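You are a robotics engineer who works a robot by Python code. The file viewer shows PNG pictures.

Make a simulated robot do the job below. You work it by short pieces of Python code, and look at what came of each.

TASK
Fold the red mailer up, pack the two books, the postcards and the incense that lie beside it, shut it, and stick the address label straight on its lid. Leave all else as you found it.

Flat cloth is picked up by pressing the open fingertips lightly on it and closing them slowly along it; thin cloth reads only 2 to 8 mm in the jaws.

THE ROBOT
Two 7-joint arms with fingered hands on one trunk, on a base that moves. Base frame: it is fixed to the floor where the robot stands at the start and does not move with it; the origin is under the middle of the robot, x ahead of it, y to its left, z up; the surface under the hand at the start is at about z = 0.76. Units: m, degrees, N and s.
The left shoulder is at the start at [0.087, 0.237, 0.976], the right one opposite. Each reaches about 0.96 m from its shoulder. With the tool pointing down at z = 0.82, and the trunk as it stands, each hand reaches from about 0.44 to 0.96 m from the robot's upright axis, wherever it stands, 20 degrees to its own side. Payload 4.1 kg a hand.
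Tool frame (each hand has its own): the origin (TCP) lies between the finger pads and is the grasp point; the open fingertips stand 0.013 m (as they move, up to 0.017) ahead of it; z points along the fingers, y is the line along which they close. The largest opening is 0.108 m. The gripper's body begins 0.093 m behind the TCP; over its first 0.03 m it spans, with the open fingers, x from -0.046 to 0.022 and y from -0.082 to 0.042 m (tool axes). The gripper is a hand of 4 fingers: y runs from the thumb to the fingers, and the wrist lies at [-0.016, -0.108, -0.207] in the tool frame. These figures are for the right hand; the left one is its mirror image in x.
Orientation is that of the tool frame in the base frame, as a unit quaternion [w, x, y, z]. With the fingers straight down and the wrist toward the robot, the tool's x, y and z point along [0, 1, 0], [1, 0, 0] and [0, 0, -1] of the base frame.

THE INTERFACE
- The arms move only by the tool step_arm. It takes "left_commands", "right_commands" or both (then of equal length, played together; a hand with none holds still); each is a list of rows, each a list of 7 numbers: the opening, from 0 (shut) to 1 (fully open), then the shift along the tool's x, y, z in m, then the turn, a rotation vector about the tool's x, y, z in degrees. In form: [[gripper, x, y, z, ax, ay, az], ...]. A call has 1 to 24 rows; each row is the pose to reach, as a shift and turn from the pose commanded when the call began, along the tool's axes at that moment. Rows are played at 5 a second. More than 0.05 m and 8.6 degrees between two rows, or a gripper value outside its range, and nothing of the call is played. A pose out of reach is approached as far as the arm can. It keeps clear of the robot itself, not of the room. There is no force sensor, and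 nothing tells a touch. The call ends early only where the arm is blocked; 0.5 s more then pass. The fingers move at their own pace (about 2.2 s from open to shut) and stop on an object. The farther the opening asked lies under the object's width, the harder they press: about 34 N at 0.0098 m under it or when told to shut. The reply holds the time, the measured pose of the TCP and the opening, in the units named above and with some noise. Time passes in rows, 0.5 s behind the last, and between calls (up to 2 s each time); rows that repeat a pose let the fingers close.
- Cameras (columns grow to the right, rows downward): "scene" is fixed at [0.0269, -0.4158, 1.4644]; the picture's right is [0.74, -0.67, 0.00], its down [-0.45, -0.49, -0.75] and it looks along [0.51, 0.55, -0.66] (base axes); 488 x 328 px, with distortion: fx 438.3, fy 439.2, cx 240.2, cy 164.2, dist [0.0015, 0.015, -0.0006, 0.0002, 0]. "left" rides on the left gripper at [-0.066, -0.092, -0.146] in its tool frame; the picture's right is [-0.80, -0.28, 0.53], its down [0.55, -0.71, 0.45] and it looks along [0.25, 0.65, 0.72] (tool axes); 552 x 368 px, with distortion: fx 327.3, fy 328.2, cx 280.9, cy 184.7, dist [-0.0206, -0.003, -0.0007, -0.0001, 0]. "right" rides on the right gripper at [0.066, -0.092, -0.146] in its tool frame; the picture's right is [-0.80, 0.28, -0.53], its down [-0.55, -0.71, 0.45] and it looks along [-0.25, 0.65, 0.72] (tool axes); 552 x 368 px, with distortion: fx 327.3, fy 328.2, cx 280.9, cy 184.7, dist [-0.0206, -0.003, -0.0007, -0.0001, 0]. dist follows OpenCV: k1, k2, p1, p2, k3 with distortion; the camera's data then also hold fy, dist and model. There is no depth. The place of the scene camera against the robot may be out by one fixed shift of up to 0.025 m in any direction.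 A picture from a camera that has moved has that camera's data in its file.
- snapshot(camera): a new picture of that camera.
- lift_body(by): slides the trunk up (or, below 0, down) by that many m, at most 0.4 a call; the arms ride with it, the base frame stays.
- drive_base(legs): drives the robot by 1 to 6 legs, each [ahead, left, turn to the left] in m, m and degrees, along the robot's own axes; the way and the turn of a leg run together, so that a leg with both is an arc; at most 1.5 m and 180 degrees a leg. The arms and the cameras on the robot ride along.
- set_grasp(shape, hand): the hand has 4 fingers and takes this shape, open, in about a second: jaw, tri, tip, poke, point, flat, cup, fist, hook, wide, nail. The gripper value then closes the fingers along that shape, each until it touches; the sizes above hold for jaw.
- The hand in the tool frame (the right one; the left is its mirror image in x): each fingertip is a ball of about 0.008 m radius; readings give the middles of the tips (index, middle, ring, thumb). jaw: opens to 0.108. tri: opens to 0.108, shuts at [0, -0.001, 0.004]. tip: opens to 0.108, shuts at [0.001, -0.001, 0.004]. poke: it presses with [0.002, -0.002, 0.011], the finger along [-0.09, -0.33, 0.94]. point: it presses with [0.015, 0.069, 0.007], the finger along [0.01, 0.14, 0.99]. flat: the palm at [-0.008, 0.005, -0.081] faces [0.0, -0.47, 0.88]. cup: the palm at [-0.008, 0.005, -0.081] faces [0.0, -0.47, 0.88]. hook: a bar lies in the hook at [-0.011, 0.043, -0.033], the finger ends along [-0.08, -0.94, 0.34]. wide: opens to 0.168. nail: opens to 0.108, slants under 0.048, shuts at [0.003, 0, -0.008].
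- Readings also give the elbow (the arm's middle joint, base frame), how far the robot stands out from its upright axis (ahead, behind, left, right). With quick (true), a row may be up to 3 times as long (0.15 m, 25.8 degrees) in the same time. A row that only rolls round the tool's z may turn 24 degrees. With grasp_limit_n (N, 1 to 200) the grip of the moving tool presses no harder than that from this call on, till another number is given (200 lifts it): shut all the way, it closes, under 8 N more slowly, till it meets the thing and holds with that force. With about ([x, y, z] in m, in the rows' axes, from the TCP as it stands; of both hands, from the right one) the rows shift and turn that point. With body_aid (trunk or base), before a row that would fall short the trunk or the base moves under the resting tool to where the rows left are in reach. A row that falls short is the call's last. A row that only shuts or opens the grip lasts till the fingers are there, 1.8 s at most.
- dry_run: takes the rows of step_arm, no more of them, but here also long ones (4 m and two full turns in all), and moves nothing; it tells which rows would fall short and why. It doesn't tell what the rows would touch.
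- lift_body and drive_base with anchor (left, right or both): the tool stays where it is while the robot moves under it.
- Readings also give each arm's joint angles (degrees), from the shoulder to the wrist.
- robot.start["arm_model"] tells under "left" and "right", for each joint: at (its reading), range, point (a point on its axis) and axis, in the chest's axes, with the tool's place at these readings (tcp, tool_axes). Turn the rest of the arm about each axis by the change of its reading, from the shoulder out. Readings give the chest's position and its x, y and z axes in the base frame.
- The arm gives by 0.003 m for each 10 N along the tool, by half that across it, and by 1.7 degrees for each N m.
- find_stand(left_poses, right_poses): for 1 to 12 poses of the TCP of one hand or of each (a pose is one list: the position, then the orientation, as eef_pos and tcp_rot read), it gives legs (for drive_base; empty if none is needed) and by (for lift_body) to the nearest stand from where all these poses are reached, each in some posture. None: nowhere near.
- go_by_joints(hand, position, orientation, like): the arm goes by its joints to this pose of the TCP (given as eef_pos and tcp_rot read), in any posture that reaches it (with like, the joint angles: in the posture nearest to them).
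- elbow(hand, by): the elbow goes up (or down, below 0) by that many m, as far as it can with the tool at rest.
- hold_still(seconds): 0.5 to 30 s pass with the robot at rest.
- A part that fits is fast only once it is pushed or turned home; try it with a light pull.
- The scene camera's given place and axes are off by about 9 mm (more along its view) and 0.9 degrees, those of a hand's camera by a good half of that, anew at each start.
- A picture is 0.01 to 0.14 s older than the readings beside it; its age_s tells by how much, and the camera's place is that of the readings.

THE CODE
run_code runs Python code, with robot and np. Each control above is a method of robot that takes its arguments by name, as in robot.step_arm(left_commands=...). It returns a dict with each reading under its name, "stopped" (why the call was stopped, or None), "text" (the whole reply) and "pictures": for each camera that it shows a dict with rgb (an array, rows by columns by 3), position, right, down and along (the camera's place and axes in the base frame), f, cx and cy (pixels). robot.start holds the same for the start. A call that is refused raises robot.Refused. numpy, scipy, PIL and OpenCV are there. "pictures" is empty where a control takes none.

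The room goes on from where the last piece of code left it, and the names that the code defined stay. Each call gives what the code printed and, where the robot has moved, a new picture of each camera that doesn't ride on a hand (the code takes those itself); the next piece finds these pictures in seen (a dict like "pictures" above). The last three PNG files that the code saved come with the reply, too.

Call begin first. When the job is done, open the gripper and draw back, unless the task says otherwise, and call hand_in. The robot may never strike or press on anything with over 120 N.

Request:
begin()

```text
The code runs in /workdir/runs/start0.
time_s: 0.0
left_eef_pos: [0.5566, 0.3913, 0.9855]
left_tcp_rot: [0.001, 0.708, 0.707, -0.001]
left_grip_width: 0.1075
left_shape: jaw
left_fingertips: [[-0.0087, 0.061, 0.0036], [0.0104, 0.0621, 0.0045], [0.0273, 0.062, -0.0005], [0.0073, -0.0612, 0.0022]]
left_joint angles: [49.1, 80.7, -9.4, 124.2, 80.4, -98.0, 48.9]
left_elbow: [0.239, 0.5866, 0.9892]
right_eef_pos: [0.6355, -0.1817, 1.0023]
right_tcp_rot: [-0.001, 0.707, 0.707, -0.001]
right_grip_width: 0.1078
right_shape: jaw
right_fingertips: [[0.0096, 0.061, 0.004], [-0.0103, 0.0618, 0.0042], [-0.0288, 0.0621, 0.0003], [-0.0078, -0.0604, 0.0022]]
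right_joint angles: [88.2, 61.0, -45.7, 93.8, -106.6, 96.0, -132.1]
right_elbow: [0.3832, -0.4682, 1.074]
trunk travel left (down, up): [-0.475, 0.465]
robot x, y, heading: [0.001, 0.0002, 0.2]
stands out: [0.718, 0.289, 0.67, 0.547]
chest position: [0.0036, 0.001, 0.968]
chest axes: [[1.0, 0.0, -0.0039], [0.0, 1.0, -0.0007], [0.0039, 0.0007, 1.0]]
at 0 s; pictures: scene
```

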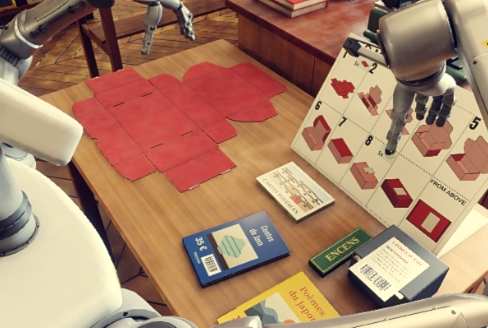

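```python
from PIL import Image
import cv2, json
print(robot.start.keys())
for k,v in robot.start.items():
    if k not in ('pictures','text'): print(k, v)
def save(p, name, s=1):
    im=Image.fromarray(p['rgb'])
    if s!=1: im=im.resize((int(im.width*s),int(im.height*s)),Image.LANCZOS)
    im.save(name)
r=robot.snapshot(camera='scene'); print(r.keys()); P=r['pictures']['scene']; print({k:v for k,v in P.items() if k!='rgb'})
save(P,'scene.png',3)
L=robot.snapshot(camera='left')['pictures']['left']; save(L,'left.png',2)
R=robot.snapshot(camera='right')['pictures']['right']; save(R,'right.png',2)
print({k:v for k,v in L.items() if k!='rgb'})
```

```text
dict_keys(['stopped', 'text', 'time_s', 'left_eef_pos', 'left_tcp_rot', 'left_grip_width', 'left_shape', 'left_fingertips', 'left_joint angles', 'left_elbow', 'right_eef_pos', 'right_tcp_rot', 'right_grip_width', 'right_shape', 'right_fingertips', 'right_joint angles', 'right_elbow', 'trunk travel left (down, up)', 'robot x, y, heading', 'stands out', 'chest position', 'chest axes', 'pictures', 'arm_model'])
stopped None
time_s 0.0
left_eef_pos [0.5566, 0.3913, 0.9855]
left_tcp_rot [0.001, 0.708, 0.707, -0.001]
left_grip_width 0.1075
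left_shape jaw
left_fingertips [[-0.0087, 0.061, 0.0036], [0.0104, 0.0621, 0.0045], [0.0273, 0.062, -0.0005], [0.0073, -0.0612, 0.0022]]
left_joint angles [49.1, 80.7, -9.4, 124.2, 80.4, -98.0, 48.9]
left_elbow [0.239, 0.5866, 0.9892]
right_eef_pos [0.6355, -0.1817, 1.0023]
right_tcp_rot [-0.001, 0.707, 0.707, -0.001]
right_grip_width 0.1078
right_shape jaw
right_fingertips [[0.0096, 0.061, 0.004], [-0.0103, 0.0618, 0.0042], [-0.0288, 0.0621, 0.0003], [-0.0078, -0.0604, 0.0022]]
right_joint angles [88.2, 61.0, -45.7, 93.8, -106.6, 96.0, -132.1]
right_elbow [0.3832, -0.4682, 1.074]
trunk travel left (down, up) [-0.475, 0.465]
robot x, y, heading [0.001, 0.0002, 0.2]
stands out [0.718, 0.289, 0.67, 0.547]
chest position [0.0036, 0.001, 0.968]
chest axes [[1.0, 0.0, -0.0039], [0.0, 1.0, -0.0007], [0.0039, 0.0007, 1.0]]
arm_model {'left': {'at': [49.13, 80.71, -9.35, 124.17, 80.42, -98.02, 48.85], 'range': [[-66.0, 170.0], [-23.0, 147.0], [-147.0, 147.0], [2.0, 144.0], [-164.0, 164.0], [-115.0, 115.0], [-172.0, 172.0]], 'point': [[0.0662, 0.165, 0.0007], [0.0826, 0.2363, 0.008], [0.1214, 0.3445, 0.0066], [0.2355, 0.5885, 0.0223], [0.3035, 0.5297, 0.0862], [0.4399, 0.4052, 0.2295], [0.4732, 0.4052, 0.1858]], 'axis': [[0.0012, -0.9551, -0.2962], [0.6515, -0.224, 0.7248], [-0.3372, -0.9414, 0.0122], [0.5647, -0.2126, -0.7975], [-0.4339, 0.7455, -0.506], [-0.5983, -0.6583, -0.4568], [-0.6065, -0.0005, 0.7951]], 'slides': [False, False, False, False, False, False, False], 'tcp': [0.5493, 0.3891, 0.0232], 'tool_axes': [[-0.0006, 1.0, 0.0002], [1.0, 0.0006, 0.0059], [0.0059, 0.0002, -1.0]]}, 'right': {'at': [88.22, 60.97, -45.75, 93.82, -106.55, 95.98, -132.06], 'range': [[-66.0, 170.0], [-23.0, 147.0], [-147.0, 147.0], [2.0, 144.0], [-164.0, 164.0], [-115.0, 115.0], [-172.0, 172.0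]], 'point': [[0.0662, -0.1664, 0.0004], [0.0879, -0.2337, 0.0206], [0.1707, -0.3104, 0.0419], [0.3801, -0.4675, 0.1074], [0.4531, -0.4091, 0.1658], [0.5192, -0.1997, 0.246], [0.5526, -0.1996, 0.2023]], 'axis': [[-0.0011, -0.9556, 0.2948], [-0.0274, -0.2947, -0.9552], [0.7209, -0.6678, 0.1854], [-0.4636, -0.2659, 0.8452], [0.4659, 0.7382, 0.4878], [-0.5903, 0.67, -0.4501], [0.607, 0.001, -0.7947]], 'slides': [False, False, False, False, False, False, False], 'tcp': [0.6288, -0.1832, 0.0398], 'tool_axes': [[-0.0005, 1.0, 0.0008], [1.0, 0.0005, 0.0065], [0.0065, 0.0008, -1.0]]}}
dict_keys(['stopped', 'text', 'taken', 'pictures'])
{'position': array([ 0.0269, -0.4158,  1.4644]), 'right': array([ 0.7386, -0.6741,  0.    ]), 'down': array([-0.4462, -0.489 , -0.7495]), 'along': array([ 0.5053,  0.5536, -0.662 ]), 'f': 438.3, 'cx': 240.2, 'cy': 164.2, 'fy': 439.2, 'dist': array([ 0.0015,  0.015 , -0.0006,  0.0002,  0.    ]), 'model': 'radial', 'age_s': 0.045}
{'position': array([0.4665, 0.3254, 1.1331]), 'right': array([-0.2842, -0.7974, -0.5322]), 'down': array([-0.7073,  0.5492, -0.4451]), 'along': array([ 0.6473,  0.25  , -0.7201]), 'f': 327.3, 'cx': 280.9, 'cy': 184.7, 'fy': 328.2, 'dist': array([-0.0206, -0.003 , -0.0007, -0.0001,  0.    ]), 'model': 'radial', 'age_s': 0.045}
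at 0 s; pictures: scene.png, left.png, right.png
```

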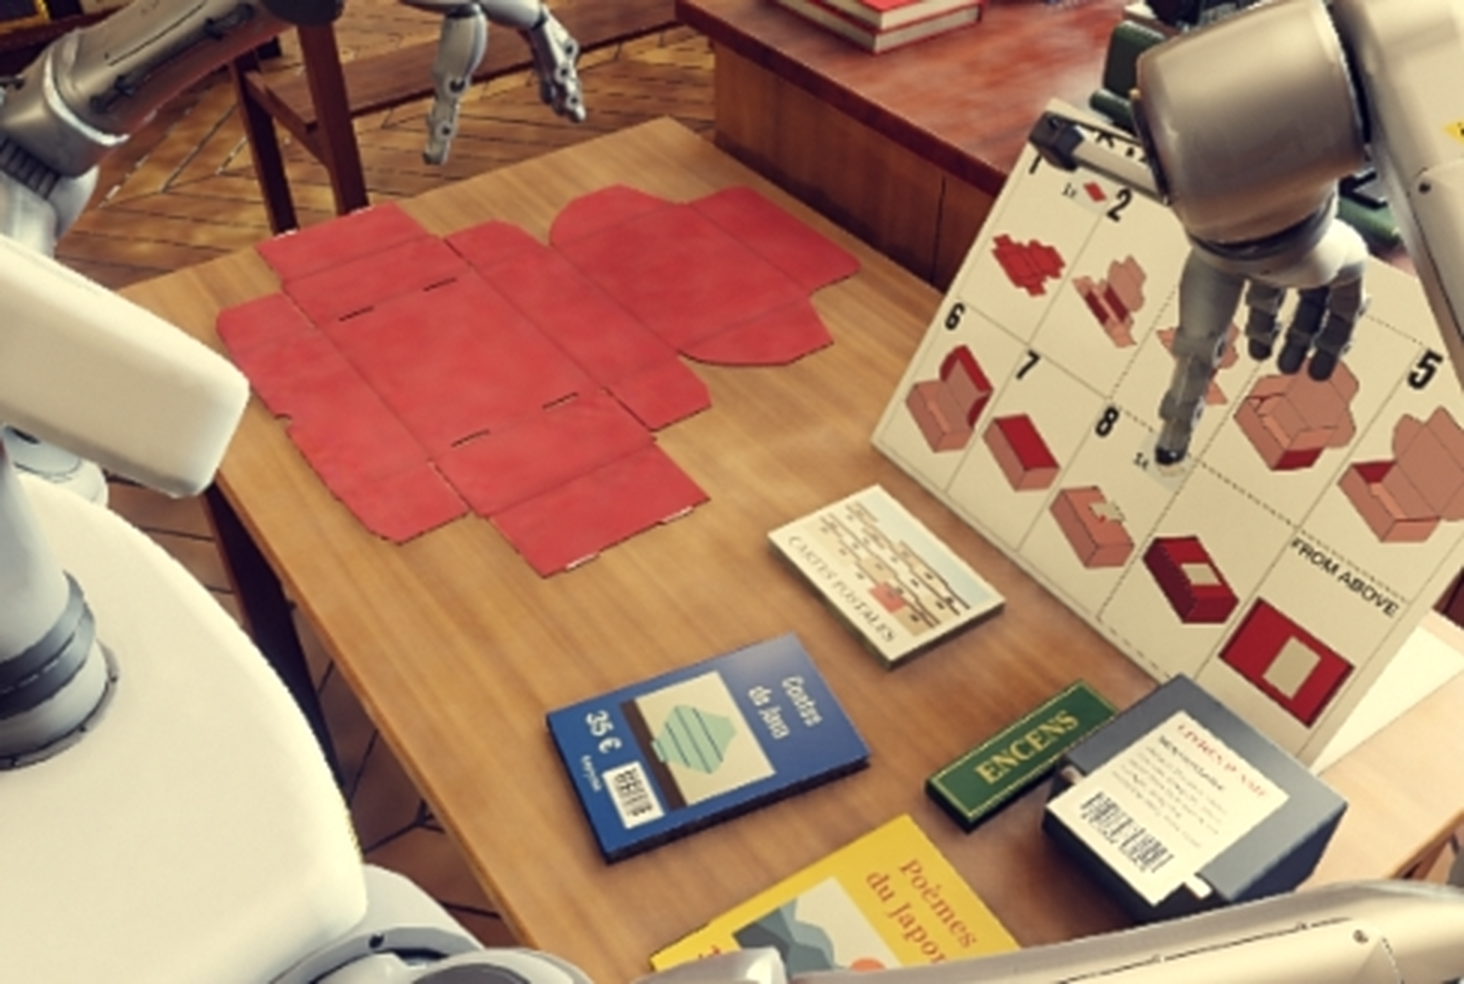

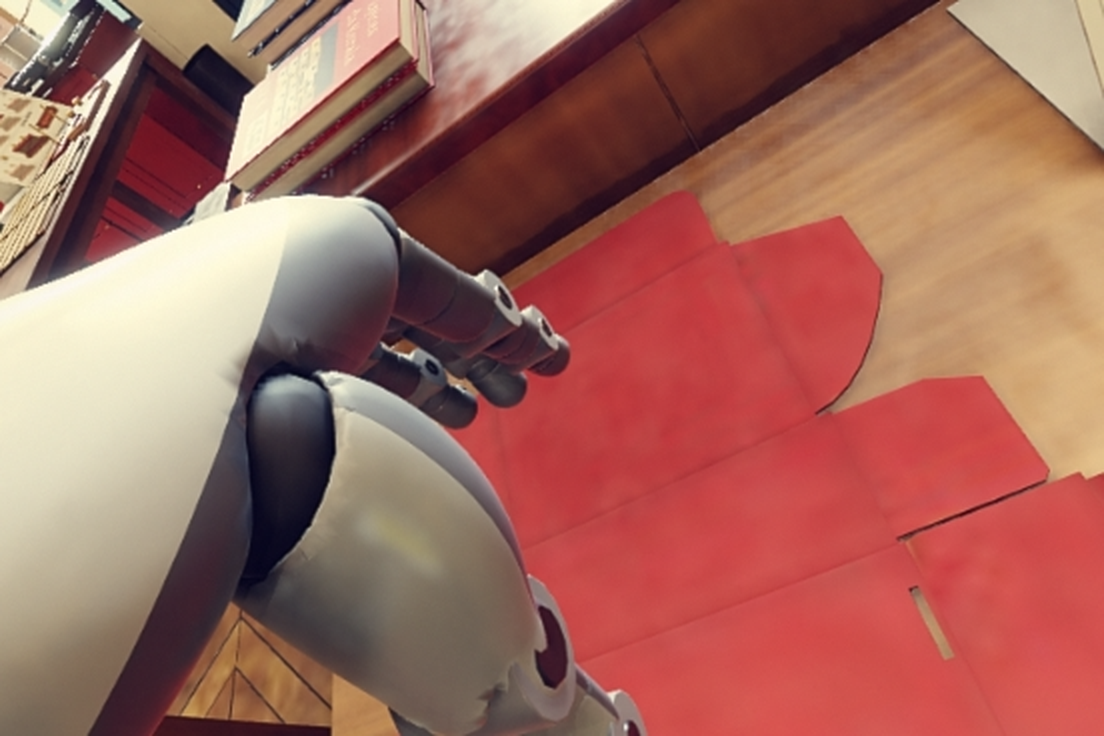

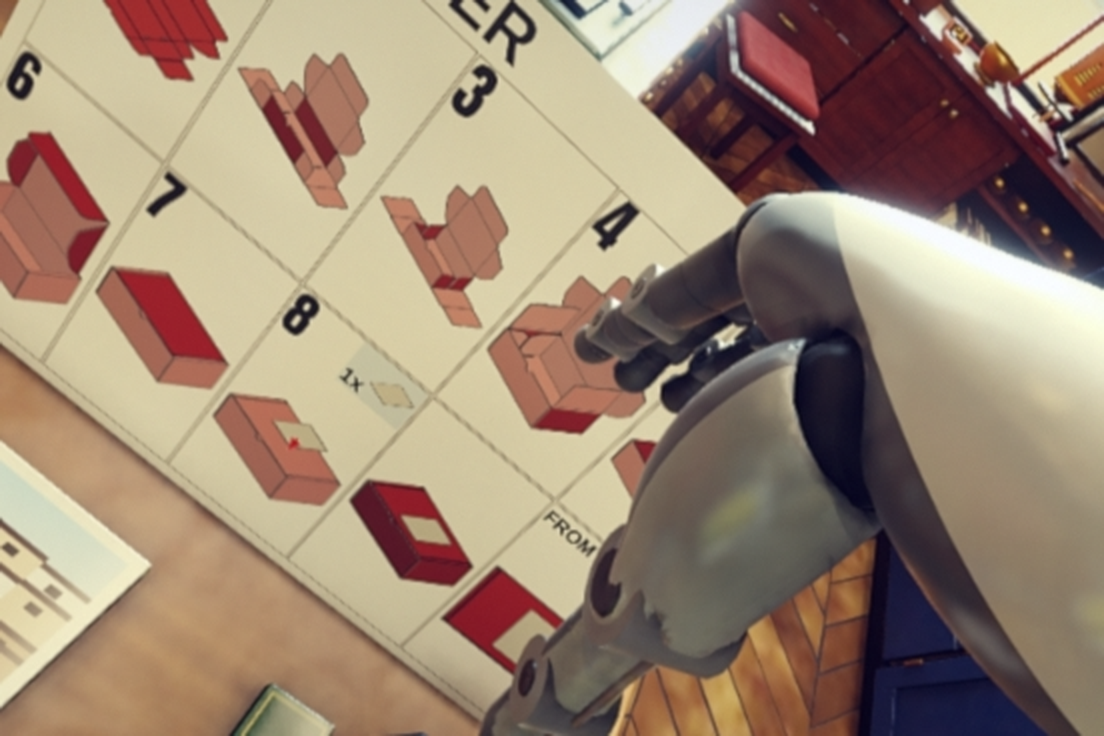

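```python
from scipy.spatial.transform import Rotation as Rot, Slerp
from PIL import ImageDraw
np.set_printoptions(precision=4, suppress=True, linewidth=160)
def K_of(p): return np.array([[p['f'],0,p['cx']],[0,p.get('fy',p['f']),p['cy']],[0,0,1.]])
def Rc(p): return np.stack([p['right'],p['down'],p['along']],1)  # cam->base
def proj(p,X):
    X=np.atleast_2d(np.array(X,float)); Xc=(X-p['position'])@Rc(p)
    x=Xc[:,0]/Xc[:,2]; y=Xc[:,1]/Xc[:,2]; k1,k2,p1,p2,k3=p['dist']; r2=x*x+y*y
    rad=1+k1*r2+k2*r2*r2+k3*r2**3
    xd=x*rad+2*p1*x*y+p2*(r2+2*x*x); yd=y*rad+p1*(r2+2*y*y)+2*p2*x*y
    uv=np.stack([p['f']*xd+p['cx'],p['fy']*yd+p['cy']],1)
    uv[(Xc[:,2]<=0.005)|(r2>3)]=-1e4
    return uv
def ray(p,uv):
    uv=np.atleast_2d(np.array(uv,float))
    n=cv2.undistortPoints(uv.reshape(-1,1,2),K_of(p),np.array(p['dist'])).reshape(-1,2)
    d=np.c_[n,np.ones(len(n))]@Rc(p).T
    return d/np.linalg.norm(d,axis=1,keepdims=True)
def bp(p,uv,z=0.76):
    d=ray(p,uv); t=(z-p['position'][2])/d[:,2]
    return p['position']+d*t[:,None]
def tri(obs):
    A=np.zeros((3,3)); b=np.zeros(3)
    for p,uv in obs:
        d=ray(p,uv)[0]; M=np.eye(3)-np.outer(d,d); A+=M; b+=M@p['position']
    X=np.linalg.solve(A,b)
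    return X,[float(np.linalg.norm(proj(p,X)[0]-np.array(uv))) for p,uv in obs]
def ortho(p,x0,x1,y0,y1,z=0.76,res=0.001,grid=0.05,name=None):
    # picture: up = +x, left = +y
    xs=np.arange(x1,x0,-res); ys=np.arange(y1,y0,-res)
    Yg,Xg=np.meshgrid(ys,xs)
    uv=proj(p,np.c_[Xg.ravel(),Yg.ravel(),np.full(Xg.size,z)]).astype(np.float32)
    im=cv2.remap(p['rgb'],uv[:,0].reshape(Xg.shape),uv[:,1].reshape(Xg.shape),cv2.INTER_CUBIC)
    im=Image.fromarray(im)
    if grid:
        d=ImageDraw.Draw(im,'RGBA')
        for x in np.arange(np.ceil(x0/grid)*grid,x1,grid):
            r=(x1-x)/res; d.line([(0,r),(im.width,r)],fill=(0,255,255,70)); d.text((2,r-11),f'{x:.2f}',fill=(0,255,255,255))
        for y in np.arange(np.ceil(y0/grid)*grid,y1,grid):
            c=(y1-y)/res; d.line([(c,0),(c,im.height)],fill=(0,255,255,70)); d.text((c+2,2),f'{y:.2f}',fill=(0,255,255,255))
    if name: im.save(name)
    return im
def snap(cam): return robot.snapshot(camera=cam)['pictures'][cam]
def q2R(q): return Rot.from_quat([q[1],q[2],q[3],q[0]]).as_matrix()
def R2q(R):
    q=Rot.from_matrix(R).as_quat(); return [float(q[3]),float(q[0]),float(q[1]),float(q[2])]
P0=P;L0=L;R0=R
ortho(P,0.25,1.05,-0.5,0.7,name='top.png')
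```

```text
at 0 s; pictures: top.png
```

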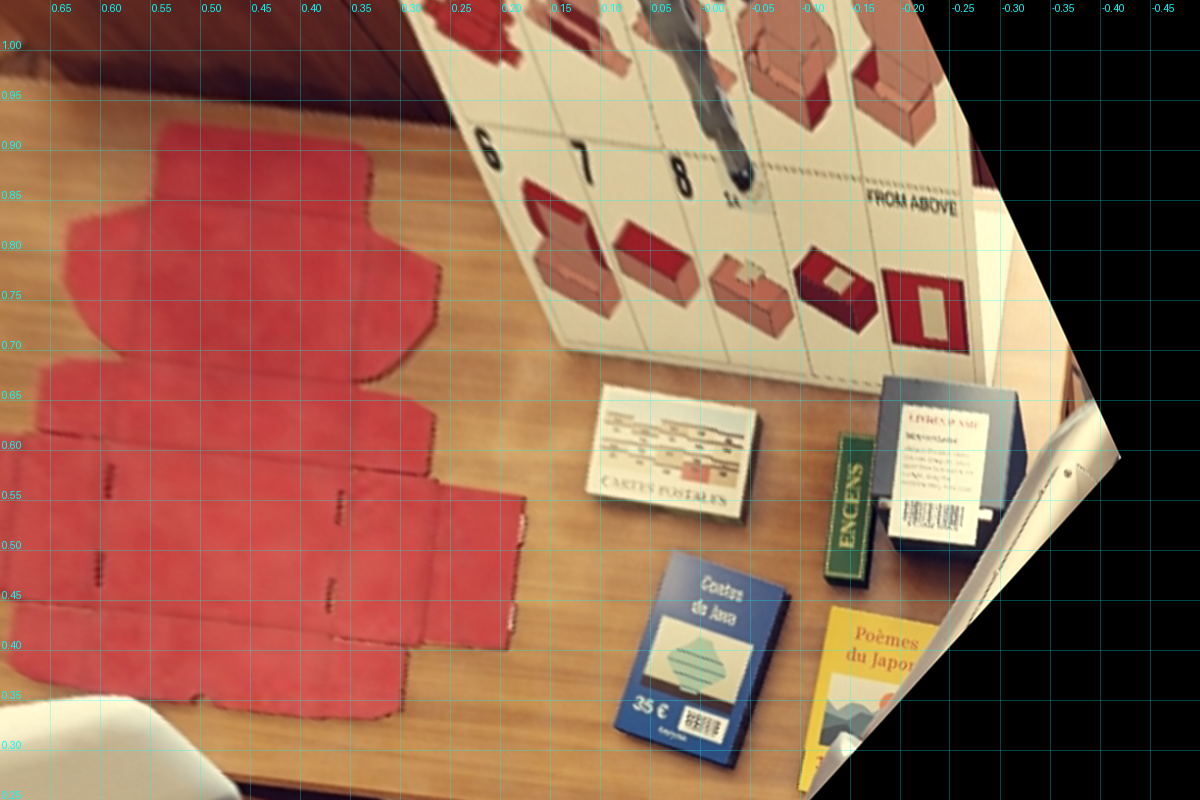

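```python
S={'last':robot.start}
CMD={}
def sync(h,r=None):
    r=r or S['last']
    CMD[h]=dict(p=np.array(r[h+'_eef_pos'],float),R=q2R(r[h+'_tcp_rot']),g=CMD.get(h,{}).get('g',1.0))
sync('left');sync('right')
def meas(h,r=None):
    r=r or S['last']; return np.array(r[h+'_eef_pos'],float),q2R(r[h+'_tcp_rot'])
def ang(Ra,Rb): return np.degrees(Rot.from_matrix(Ra.T@Rb).magnitude())
def rep(hs=('left','right')):
    r=S['last']
    for h in hs:
        p,R=meas(h); print(h,'p',p,'err',(p-CMD[h]['p'])*1000,'mm ang %.1f'%ang(R,CMD[h]['R']),'w',r[h+'_grip_width'],'q',r[h+'_joint angles'],'elb',r[h+'_elbow'])
    print('t',r['time_s'],'stopped',r['stopped'])
def rows_of(h,poses):
    c=CMD[h]; out=[]
    for p,R,g in poses:
        d=c['R'].T@(np.array(p)-c['p']); rv=np.degrees(Rot.from_matrix(c['R'].T@R).as_rotvec())
        out.append([float(g),*map(float,d),*map(float,rv)])
    return out
def interp(a,b,n):
    (p0,R0_,g0),(p1,R1,g1)=a,b
    rv=Rot.from_matrix(R0_.T@R1).as_rotvec()
    return [(np.array(p0)+(np.array(p1)-np.array(p0))*t, R0_@Rot.from_rotvec(rv*t).as_matrix(), g1) for t in np.arange(1,n+1)/n]
def cur(h): c=CMD[h]; return (c['p'].copy(),c['R'].copy(),c['g'])
def nsteps(a,b,v=0.04,w=7.5):
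    return max(1,int(np.ceil(np.linalg.norm(np.array(b[0])-np.array(a[0]))/v-1e-9)),int(np.ceil(ang(a[1],b[1])/w-1e-9)))
def play(left=None,right=None,**kw):
    """absolute poses (p,R,g) per row"""
    seq={h:list(s) for h,s in (('left',left),('right',right)) if s}
    n=max(len(s) for s in seq.values())
    for h in seq: seq[h]+= [seq[h][-1]]*(n-len(seq[h]))
    i=0
    while i<n:
        j=min(n,i+24)
        args={h+'_commands':rows_of(h,seq[h][i:j]) for h in seq}
        r=robot.step_arm(**args,**kw); S['last']=r
        for h in seq:
            p,R,g=seq[h][j-1]; CMD[h]=dict(p=np.array(p,float),R=R.copy(),g=g)
        if r['stopped']:
            print('STOPPED:',r['stopped']); print(r['text'][:600])
            for h in seq: sync(h)
            return False
        i=j
    return True
def path(h,wps,v=0.04,w=7.5,start=None):
    a=start or cur(h); out=[]
    for wp in wps:
        p=a[0] if wp[0] is None else np.array(wp[0],float)
        R=a[1] if len(wp)<2 or wp[1] is None else wp[1]
        g=a[2] if len(wp)<3 or wp[2] is None else wp[2]
        b=(p,R,g); out+=interp(a,b,nsteps(a,b,v,w)); a=b
    return out
def move(h,p=None,R=None,g=None,v=0.04,w=7.5,**kw):
    return play(**{h:path(h,[(p,R,g)],v,w)},**kw)
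def dry(h,poses):
    r=robot.dry_run(**{h+'_commands':rows_of(h,poses)}); return r['text']
RD=np.array([[0,1,0],[1,0,0],[0,0,-1.]]).T
def Rz(a): return Rot.from_euler('z',a,degrees=True).as_matrix()
def Ry(a): return Rot.from_euler('y',a,degrees=True).as_matrix()
def Rx(a): return Rot.from_euler('x',a,degrees=True).as_matrix()
print(dry('right',[([0.48,-0.17,1.06],RD,1)]))
move('right',[0.48,-0.17,1.06],RD); rep()
print(S['last']['text'])
R1=snap('right'); save(R1,'right.png',2.5)
```

```text
every row is in reach
right fingertips at the last pose, as now bent (base frame): [[0.541, -0.162, 1.057], [0.542, -0.181, 1.057], [0.542, -0.199, 1.061], [0.419, -0.178, 1.059]]
left p [0.5568 0.3913 0.9856] err [0.2 0.  0.1] mm ang 0.1 w 0.1075 q [49.4, 80.6, -9.5, 124.0, 80.5, -98.1, 48.8] elb [0.2402, 0.5889, 0.9915]
right p [ 0.479  -0.1703  1.0624] err [-1.  -0.3  2.4] mm ang 0.2 w 0.1078 q [103.6, 72.0, -51.0, 112.6, -88.0, 101.1, -115.3] elb [0.3212, -0.4912, 1.1527]
t 2.1 stopped None
time_s: 2.1
left_eef_pos: [0.5568, 0.3913, 0.9856]
left_tcp_rot: [0.0, 0.708, 0.707, -0.001]
left_grip_width: 0.1075
left_shape: jaw
left_fingertips: [[-0.0087, 0.061, 0.0036], [0.0104, 0.0621, 0.0045], [0.0273, 0.062, -0.0005], [0.0073, -0.0612, 0.0022]]
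left_joint angles: [49.4, 80.6, -9.5, 124.0, 80.5, -98.1, 48.8]
left_elbow: [0.2402, 0.5889, 0.9915]
right_eef_pos: [0.479, -0.1703, 1.0624]
right_tcp_rot: [0.0, 0.707, 0.707, -0.002]
right_grip_width: 0.1078
right_shape: jaw
right_fingertips: [[0.0096, 0.061, 0.004], [-0.0103, 0.0618, 0.0042], [-0.0288, 0.0621, 0.0003], [-0.0078, -0.0604, 0.0022]]
right_joint angles: [103.6, 72.0, -51.0, 112.6, -88.0, 101.1, -115.3]
right_elbow: [0.3212, -0.4912, 1.1527]
right joints allow a turn about the tool's z of: [320.0, -50.0]
trunk travel left (down, up): [-0.475, 0.465]
robot x, y, heading: [0.001, 0.0002, 0.2]
stands out: [0.639, 0.289, 0.669, 0.568]
chest position: [0.0027, 0.0007, 0.9669]
chest axes: [[1.0, -0.0001, -0.0034], [0.0001, 1.0, -0.0007], [0.0034, 0.0007, 1.0]]
at 2 s; pictures: scene, right.png
```

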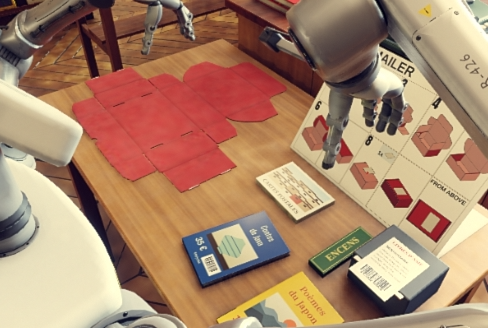

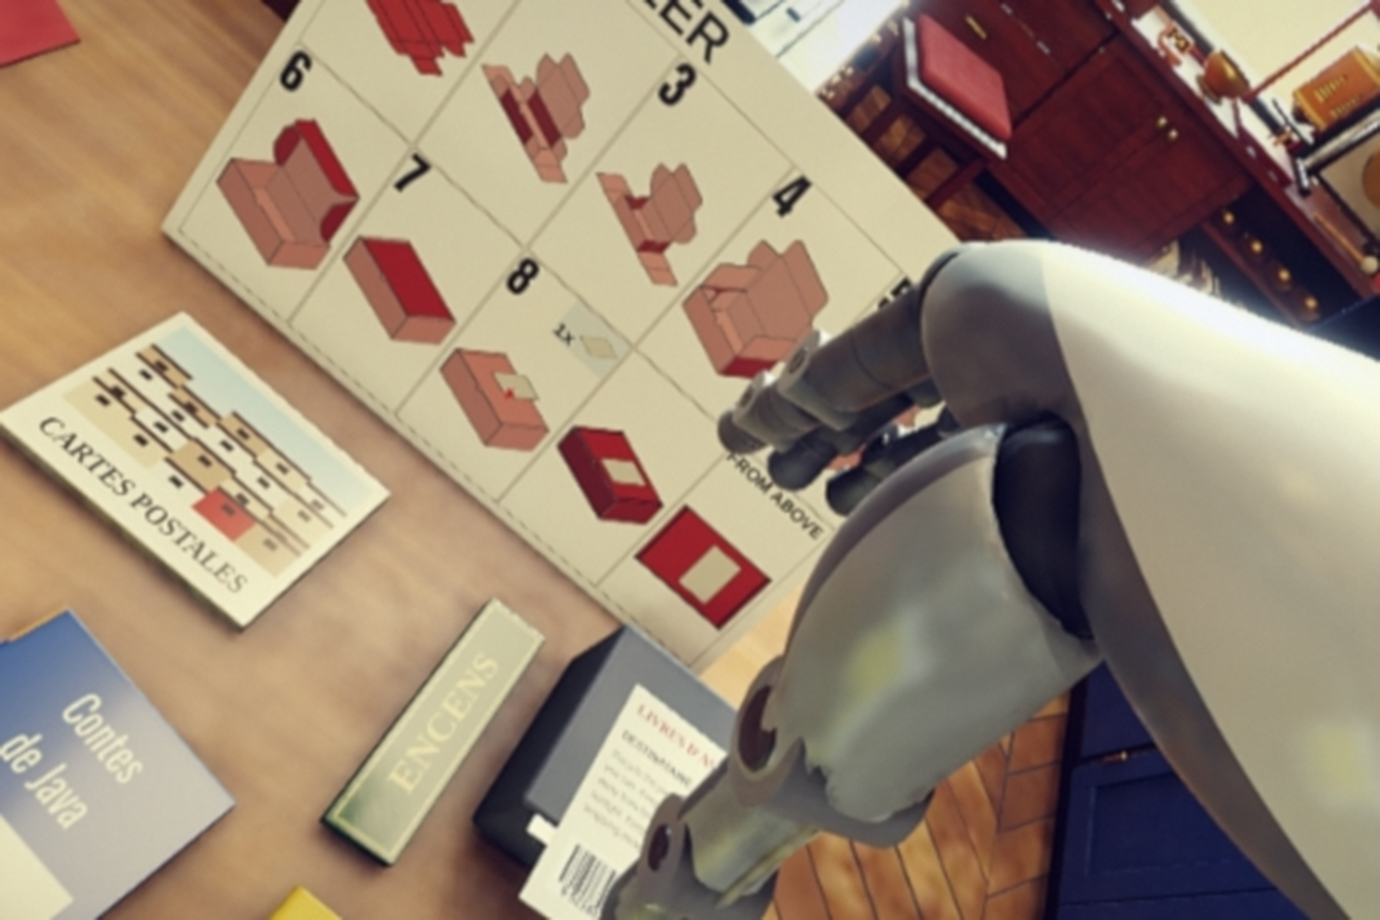

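```python
# card plane by triangulation
pts={}
pts['a']=tri([(R0,(303/2,283/2)),(R1,(524/2.5,247/2.5))])
pts['b']=tri([(R0,(436/2,394/2)),(R1,(635/2.5,345/2.5))])
pts['c']=tri([(R0,(172/2,462/2)),(R1,(397/2.5,412/2.5))])
pts['d']=tri([(R0,(476/2,57/2)),(R1,(679/2.5,55/2.5))])
pts['e']=tri([(R0,(165/2,162/2)),(R1,(412/2.5,145/2.5))])
print(pts)
def planeview(p,o,u,v,w,h,res):
    a=np.arange(0,w,res); b=np.arange(0,h,res); A,B=np.meshgrid(a,b)
    X=o+A.ravel()[:,None]*u+B.ravel()[:,None]*v
    uv=proj(p,X).astype(np.float32)
    return Image.fromarray(cv2.remap(p['rgb'],uv[:,0].reshape(A.shape),uv[:,1].reshape(A.shape),cv2.INTER_CUBIC))
a,b,c,e=[pts[k][0] for k in 'abce']
u=(b-e)/np.linalg.norm(b-e); v=c-a; v-=u*(u@v); v/=np.linalg.norm(v)
o=a-u*0.19-v*0.17
cardp=(o,u,v)
planeview(R0,o,u,v,0.48,0.32,0.0003).save('card0.png')
planeview(P0,o,u,v,0.48,0.32,0.0004).save('card1.png')
print(o,u,v)
```

```text
{'a': (array([ 0.7434, -0.0727,  0.8761]), [0.7400025146372027, 0.4899265587554419]), 'b': (array([ 0.7322, -0.1547,  0.875 ]), [0.4618037215339255, 0.3116016032235969]), 'c': (array([ 0.6773, -0.0638,  0.7658]), [0.47618562487784705, 0.32446277656308314]), 'd': (array([ 0.8014, -0.0846,  0.9944]), [1.4499647511923468, 0.9165087810490368]), 'e': (array([0.7551, 0.0071, 0.8789]), [1.7320924522502756, 1.1382043597847118])}
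[0.8568 0.0996 1.026 ] [-0.1403 -0.9898 -0.0236] [-0.5097  0.0927 -0.8553]
at 2 s; pictures: card0.png, card1.png
```

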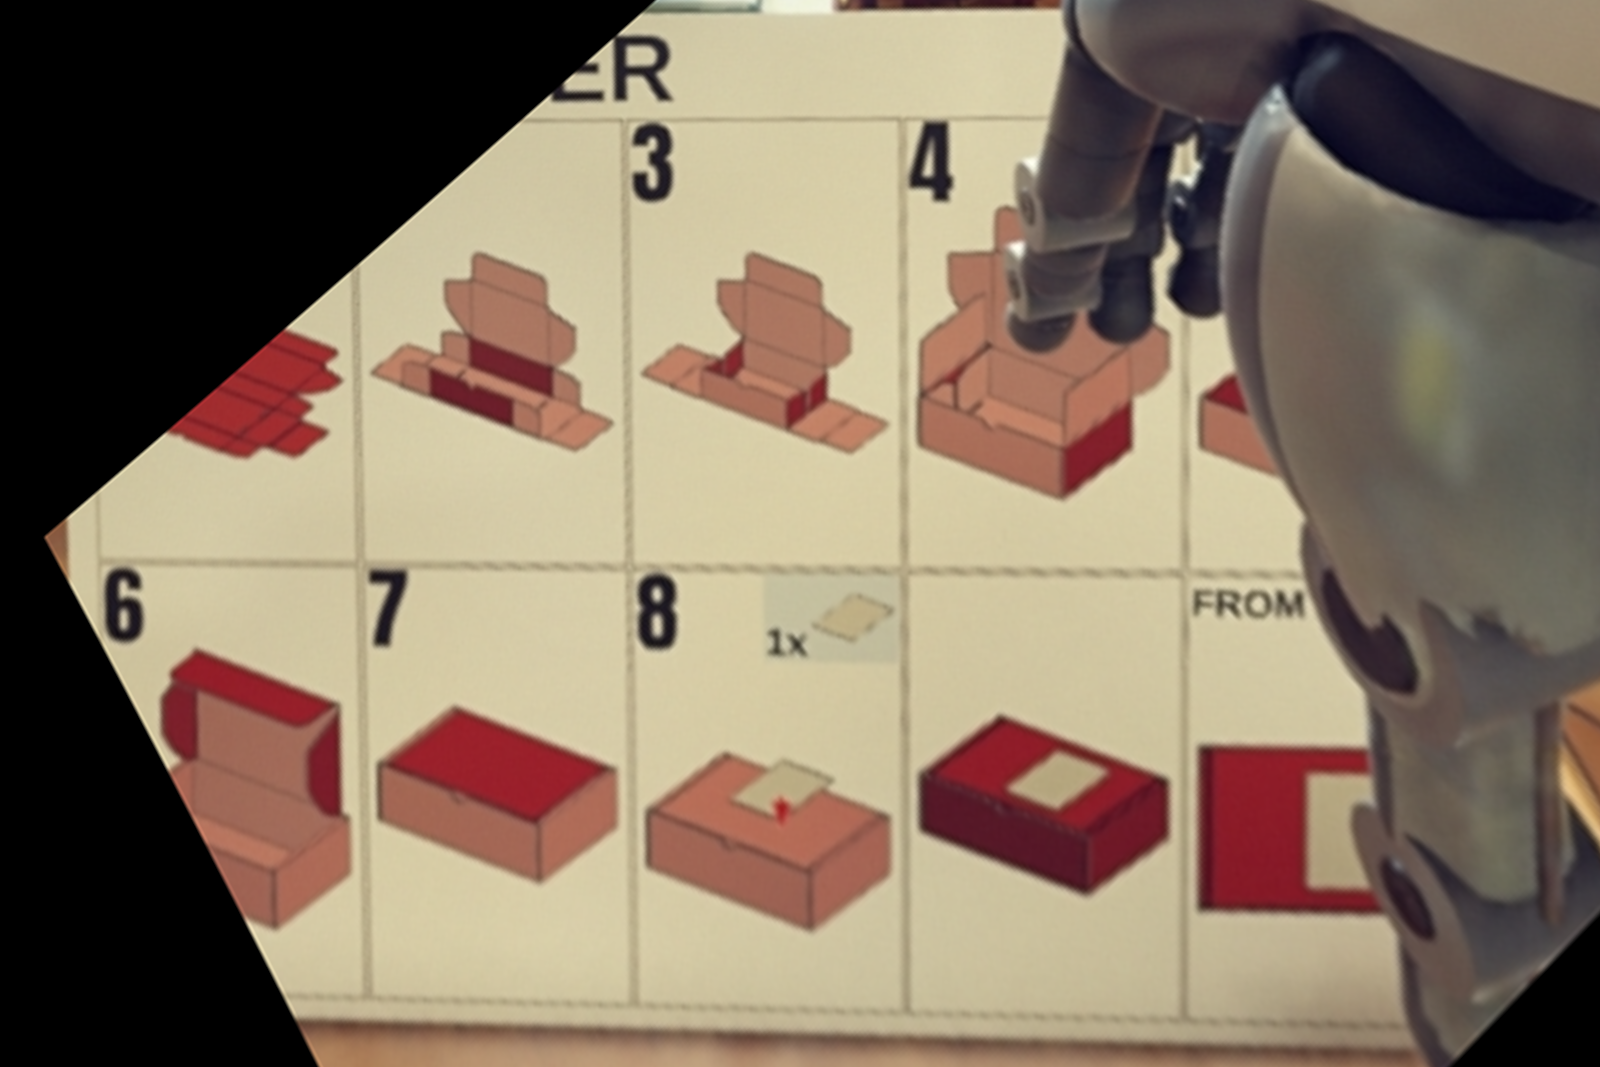

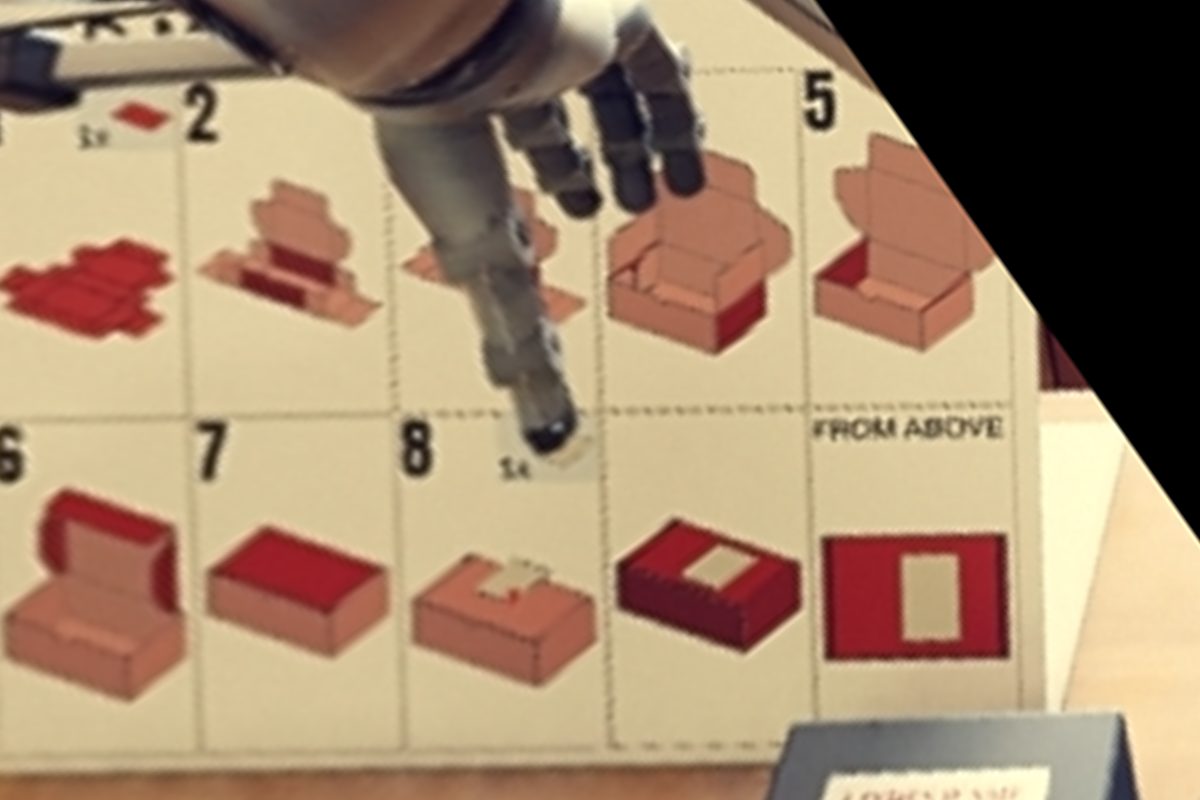

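```python
LV=[]
for p,R in [([0.50,0.33,1.03],Ry(15)@RD),([0.47,0.55,1.03],Ry(15)@RD),([0.42,0.72,1.03],Ry(15)@RD)]:
    t=dry('left',[(p,R,1)]); print(t)
    if t.startswith('every'):
        move('left',p,R); robot.hold_still(seconds=0.5); rep(['left']); LV.append(snap('left'))
for i,p in enumerate(LV): save(p,f'l{i}.png',2)
```

```text
every row is in reach
left fingertips at the last pose, as now bent (base frame): [[0.557, 0.32, 1.012], [0.558, 0.339, 1.012], [0.559, 0.357, 1.016], [0.44, 0.335, 1.045]]
left p [0.4999 0.3267 1.0317] err [-0.1 -3.3  1.7] mm ang 0.3 w 0.1079 q [78.1, 83.9, -31.3, 121.8, 103.0, -106.7, 59.7] elb [0.2606, 0.5665, 1.0781]
t 3.7 stopped None
every row is in reach
left fingertips at the last pose, as now bent (base frame): [[0.527, 0.539, 1.012], [0.528, 0.558, 1.012], [0.529, 0.576, 1.016], [0.41, 0.555, 1.046]]
left p [0.4704 0.5485 1.0308] err [ 0.4 -1.5  0.8] mm ang 0.3 w 0.1079 q [63.6, 108.9, -34.1, 104.6, 108.2, -92.1, 21.4] elb [0.1047, 0.5933, 1.1143]
t 6.0 stopped None
every row is in reach
left fingertips at the last pose, as now bent (base frame): [[0.477, 0.709, 1.013], [0.477, 0.728, 1.013], [0.478, 0.746, 1.017], [0.359, 0.725, 1.046]]
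left p [0.4196 0.7174 1.0311] err [-0.4 -2.6  1.1] mm ang 0.3 w 0.1079 q [58.6, 113.1, -38.6, 78.9, 110.6, -92.3, -8.2] elb [0.0845, 0.5917, 1.1233]
t 8.1 stopped None
at 9 s; pictures: scene, l0.png, l1.png, l2.png
```

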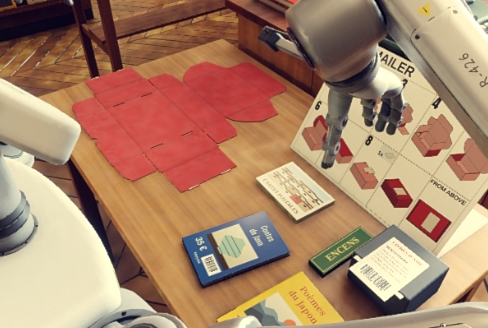

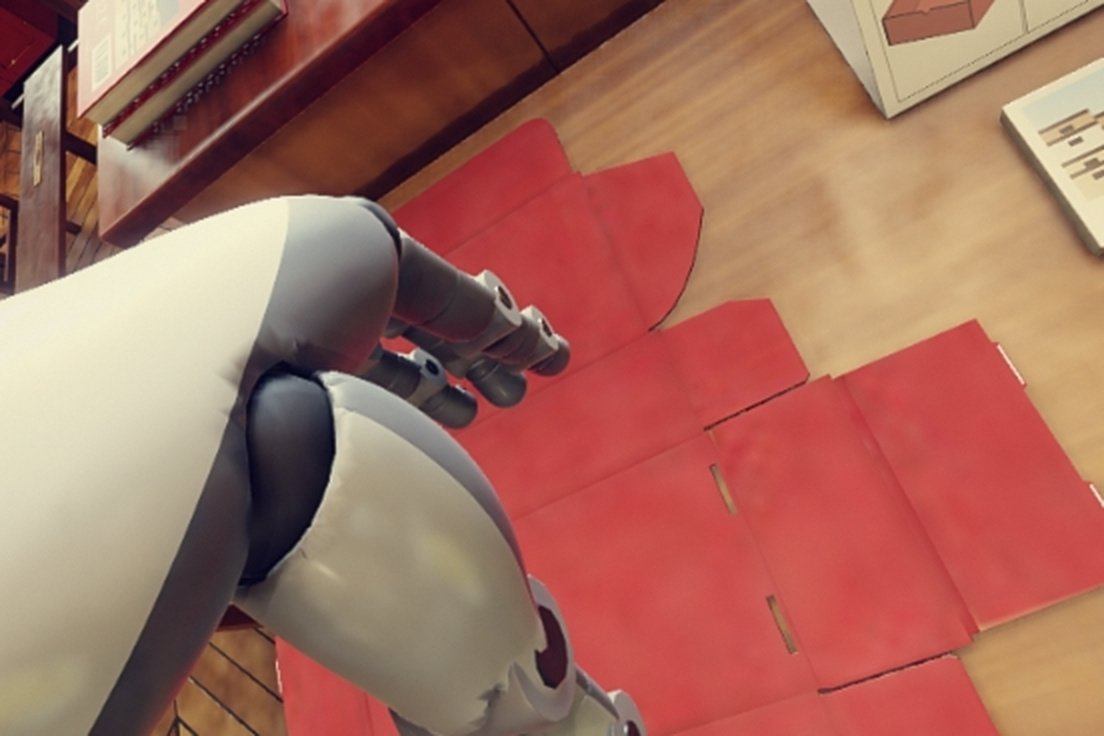

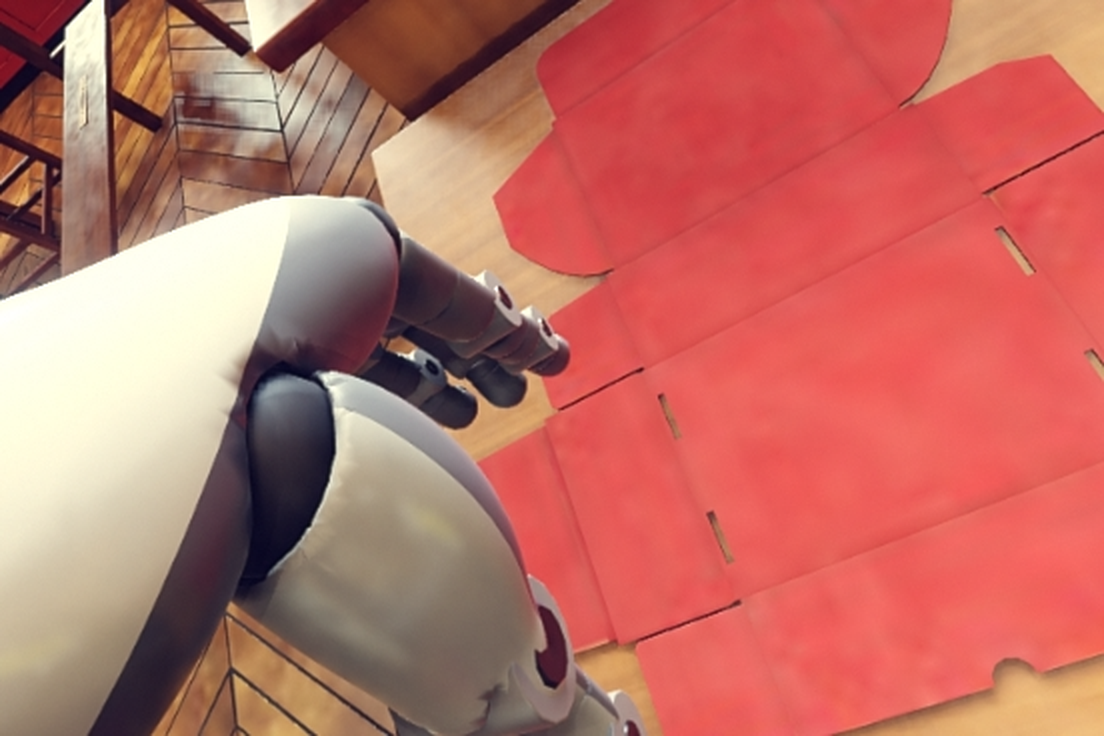

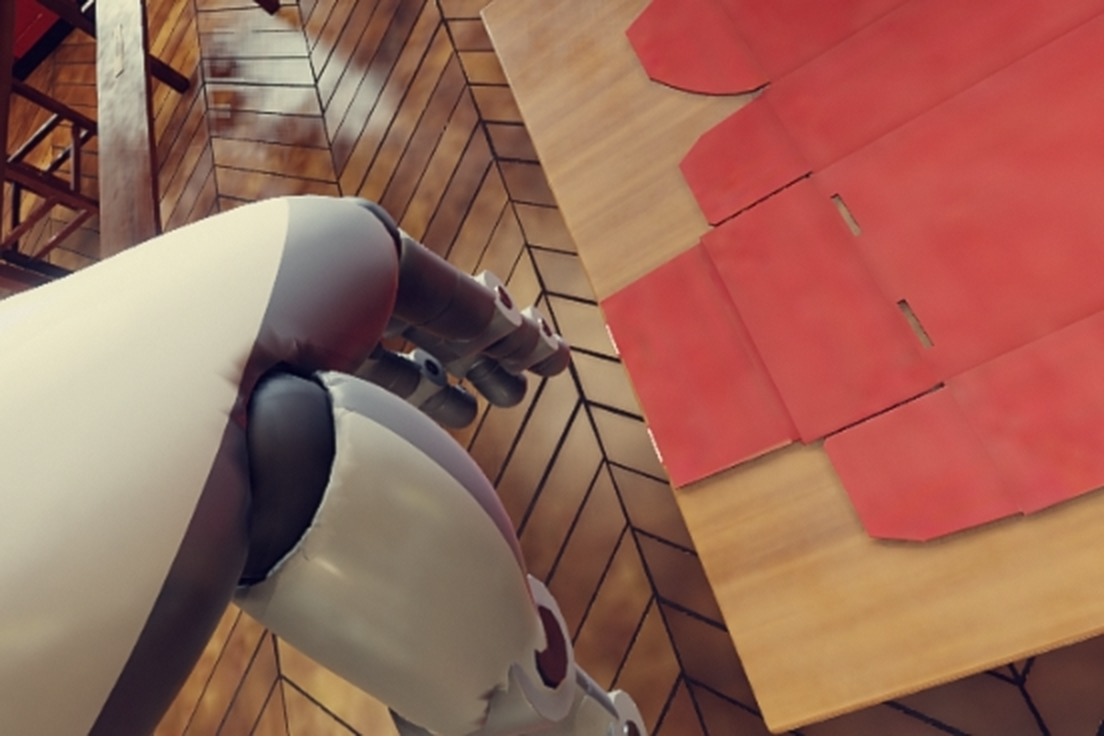

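```python
PS=seen['scene']
save(PS,'scene.png',3)
C={
'rrslot_a':[(LV[0],(713,465)),(LV[1],(1000,229)),(L0,(913,587))],
'rrslot_b':[(LV[0],(733,513)),(LV[1],(1031,273)),(L0,(949,658))],
'rfslot_a':[(LV[0],(772,597)),(LV[1],(1091,351))],
'base_rr':[(LV[0],(706,430)),(LV[1],(985,194)),(L0,(898,539))],
'lid_rr':[(LV[0],(650,330)),(LV[1],(901,107)),(L0,(817,413))],
'ear_rr1':[(LV[0],(769,299)),(LV[1],(1049,56)),(L0,(981,376))],
'ear_rr2':[(LV[0],(730,302)),(LV[1],(1003,63)),(L0,(924,379))],
'wing_r1':[(LV[0],(673,152)),(L0,(842,215))],
'lrslot_a':[(LV[1],(661,395)),(LV[2],(836,196))],
'lrslot_b':[(LV[1],(678,438)),(LV[2],(858,233))],
'lfslot_a':[(LV[1],(711,513)),(LV[2],(902,301))],
'lfslot_b':[(LV[1],(731,562)),(LV[2],(930,346))],
'base_lr':[(LV[1],(642,369)),(LV[2],(810,174))],
'base_lf':[(LV[1],(740,602)),(LV[2],(943,384))],
'wing_l1':[(LV[1],(494,197)),(LV[2],(627,33))],
'wing_l2':[(LV[1],(512,249)),(LV[2],(650,79))],
'lid_lr':[(LV[1],(611,271)),(LV[2],(769,86))],
'side_lf':[(LV[1],(618,645)),(LV[2],(805,444))],
'ear_lf':[(LV[1],(636,644)),(LV[2],(823,439))],
'tab_corner':[(LV[1],(372,153)),(LV[2],(481,12))],
}
for k,o in C.items():
    X,e=tri([(p,(np.array(uv)+0.5)/2-0.5) for p,uv in o]); print(k,X,np.round(e,1))
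ims=[np.array(ortho(p,0.25,1.0,0.1,0.85,z=0.762,res=0.001,grid=0)) for p in (LV[0],LV[1],LV[2],PS)]
Image.fromarray(np.vstack([np.hstack(ims[:2]),np.hstack(ims[2:])])).save('top.png')
```

```text
rrslot_a [0.5471 0.325  0.7713] [0.7 0.3 1.1]
rrslot_b [0.5147 0.3296 0.7716] [0.7 0.7 1.2]
rfslot_a [0.462  0.3344 0.7706] [0.7 0.7]
base_rr [0.5697 0.3176 0.7716] [1.1 0.7 1.5]
lid_rr [0.6537 0.3148 0.7688] [0.6 0.5 1.1]
ear_rr1 [0.6227 0.236  0.7699] [0.6 0.7 1.3]
ear_rr2 [0.6348 0.2584 0.7745] [1.  0.7 1.8]
wing_r1 [0.7717 0.2276 0.7624] [0.3 0.4]
lrslot_a [0.5788 0.5506 0.7651] [0.5 0.5]
lrslot_b [0.5464 0.5554 0.7664] [1. 1.]
lfslot_a [0.4926 0.5613 0.7655] [1. 1.]
lfslot_b [0.4603 0.5655 0.7655] [0.8 0.8]
base_lr [0.6046 0.5535 0.7632] [0.8 0.8]
base_lf [0.4375 0.5731 0.7645] [0.9 0.9]
wing_l1 [0.8183 0.5901 0.7639] [0.5 0.5]
wing_l2 [0.7625 0.5981 0.7627] [0.8 0.8]
lid_lr [0.6853 0.5356 0.7646] [0.2 0.2]
side_lf [0.4486 0.6584 0.765 ] [0.4 0.4]
ear_lf [0.445  0.6474 0.764 ] [1.2 1.2]
tab_corner [0.9752 0.6844 0.7569] [0.6 0.6]
at 9 s; pictures: scene.png, top.png
```

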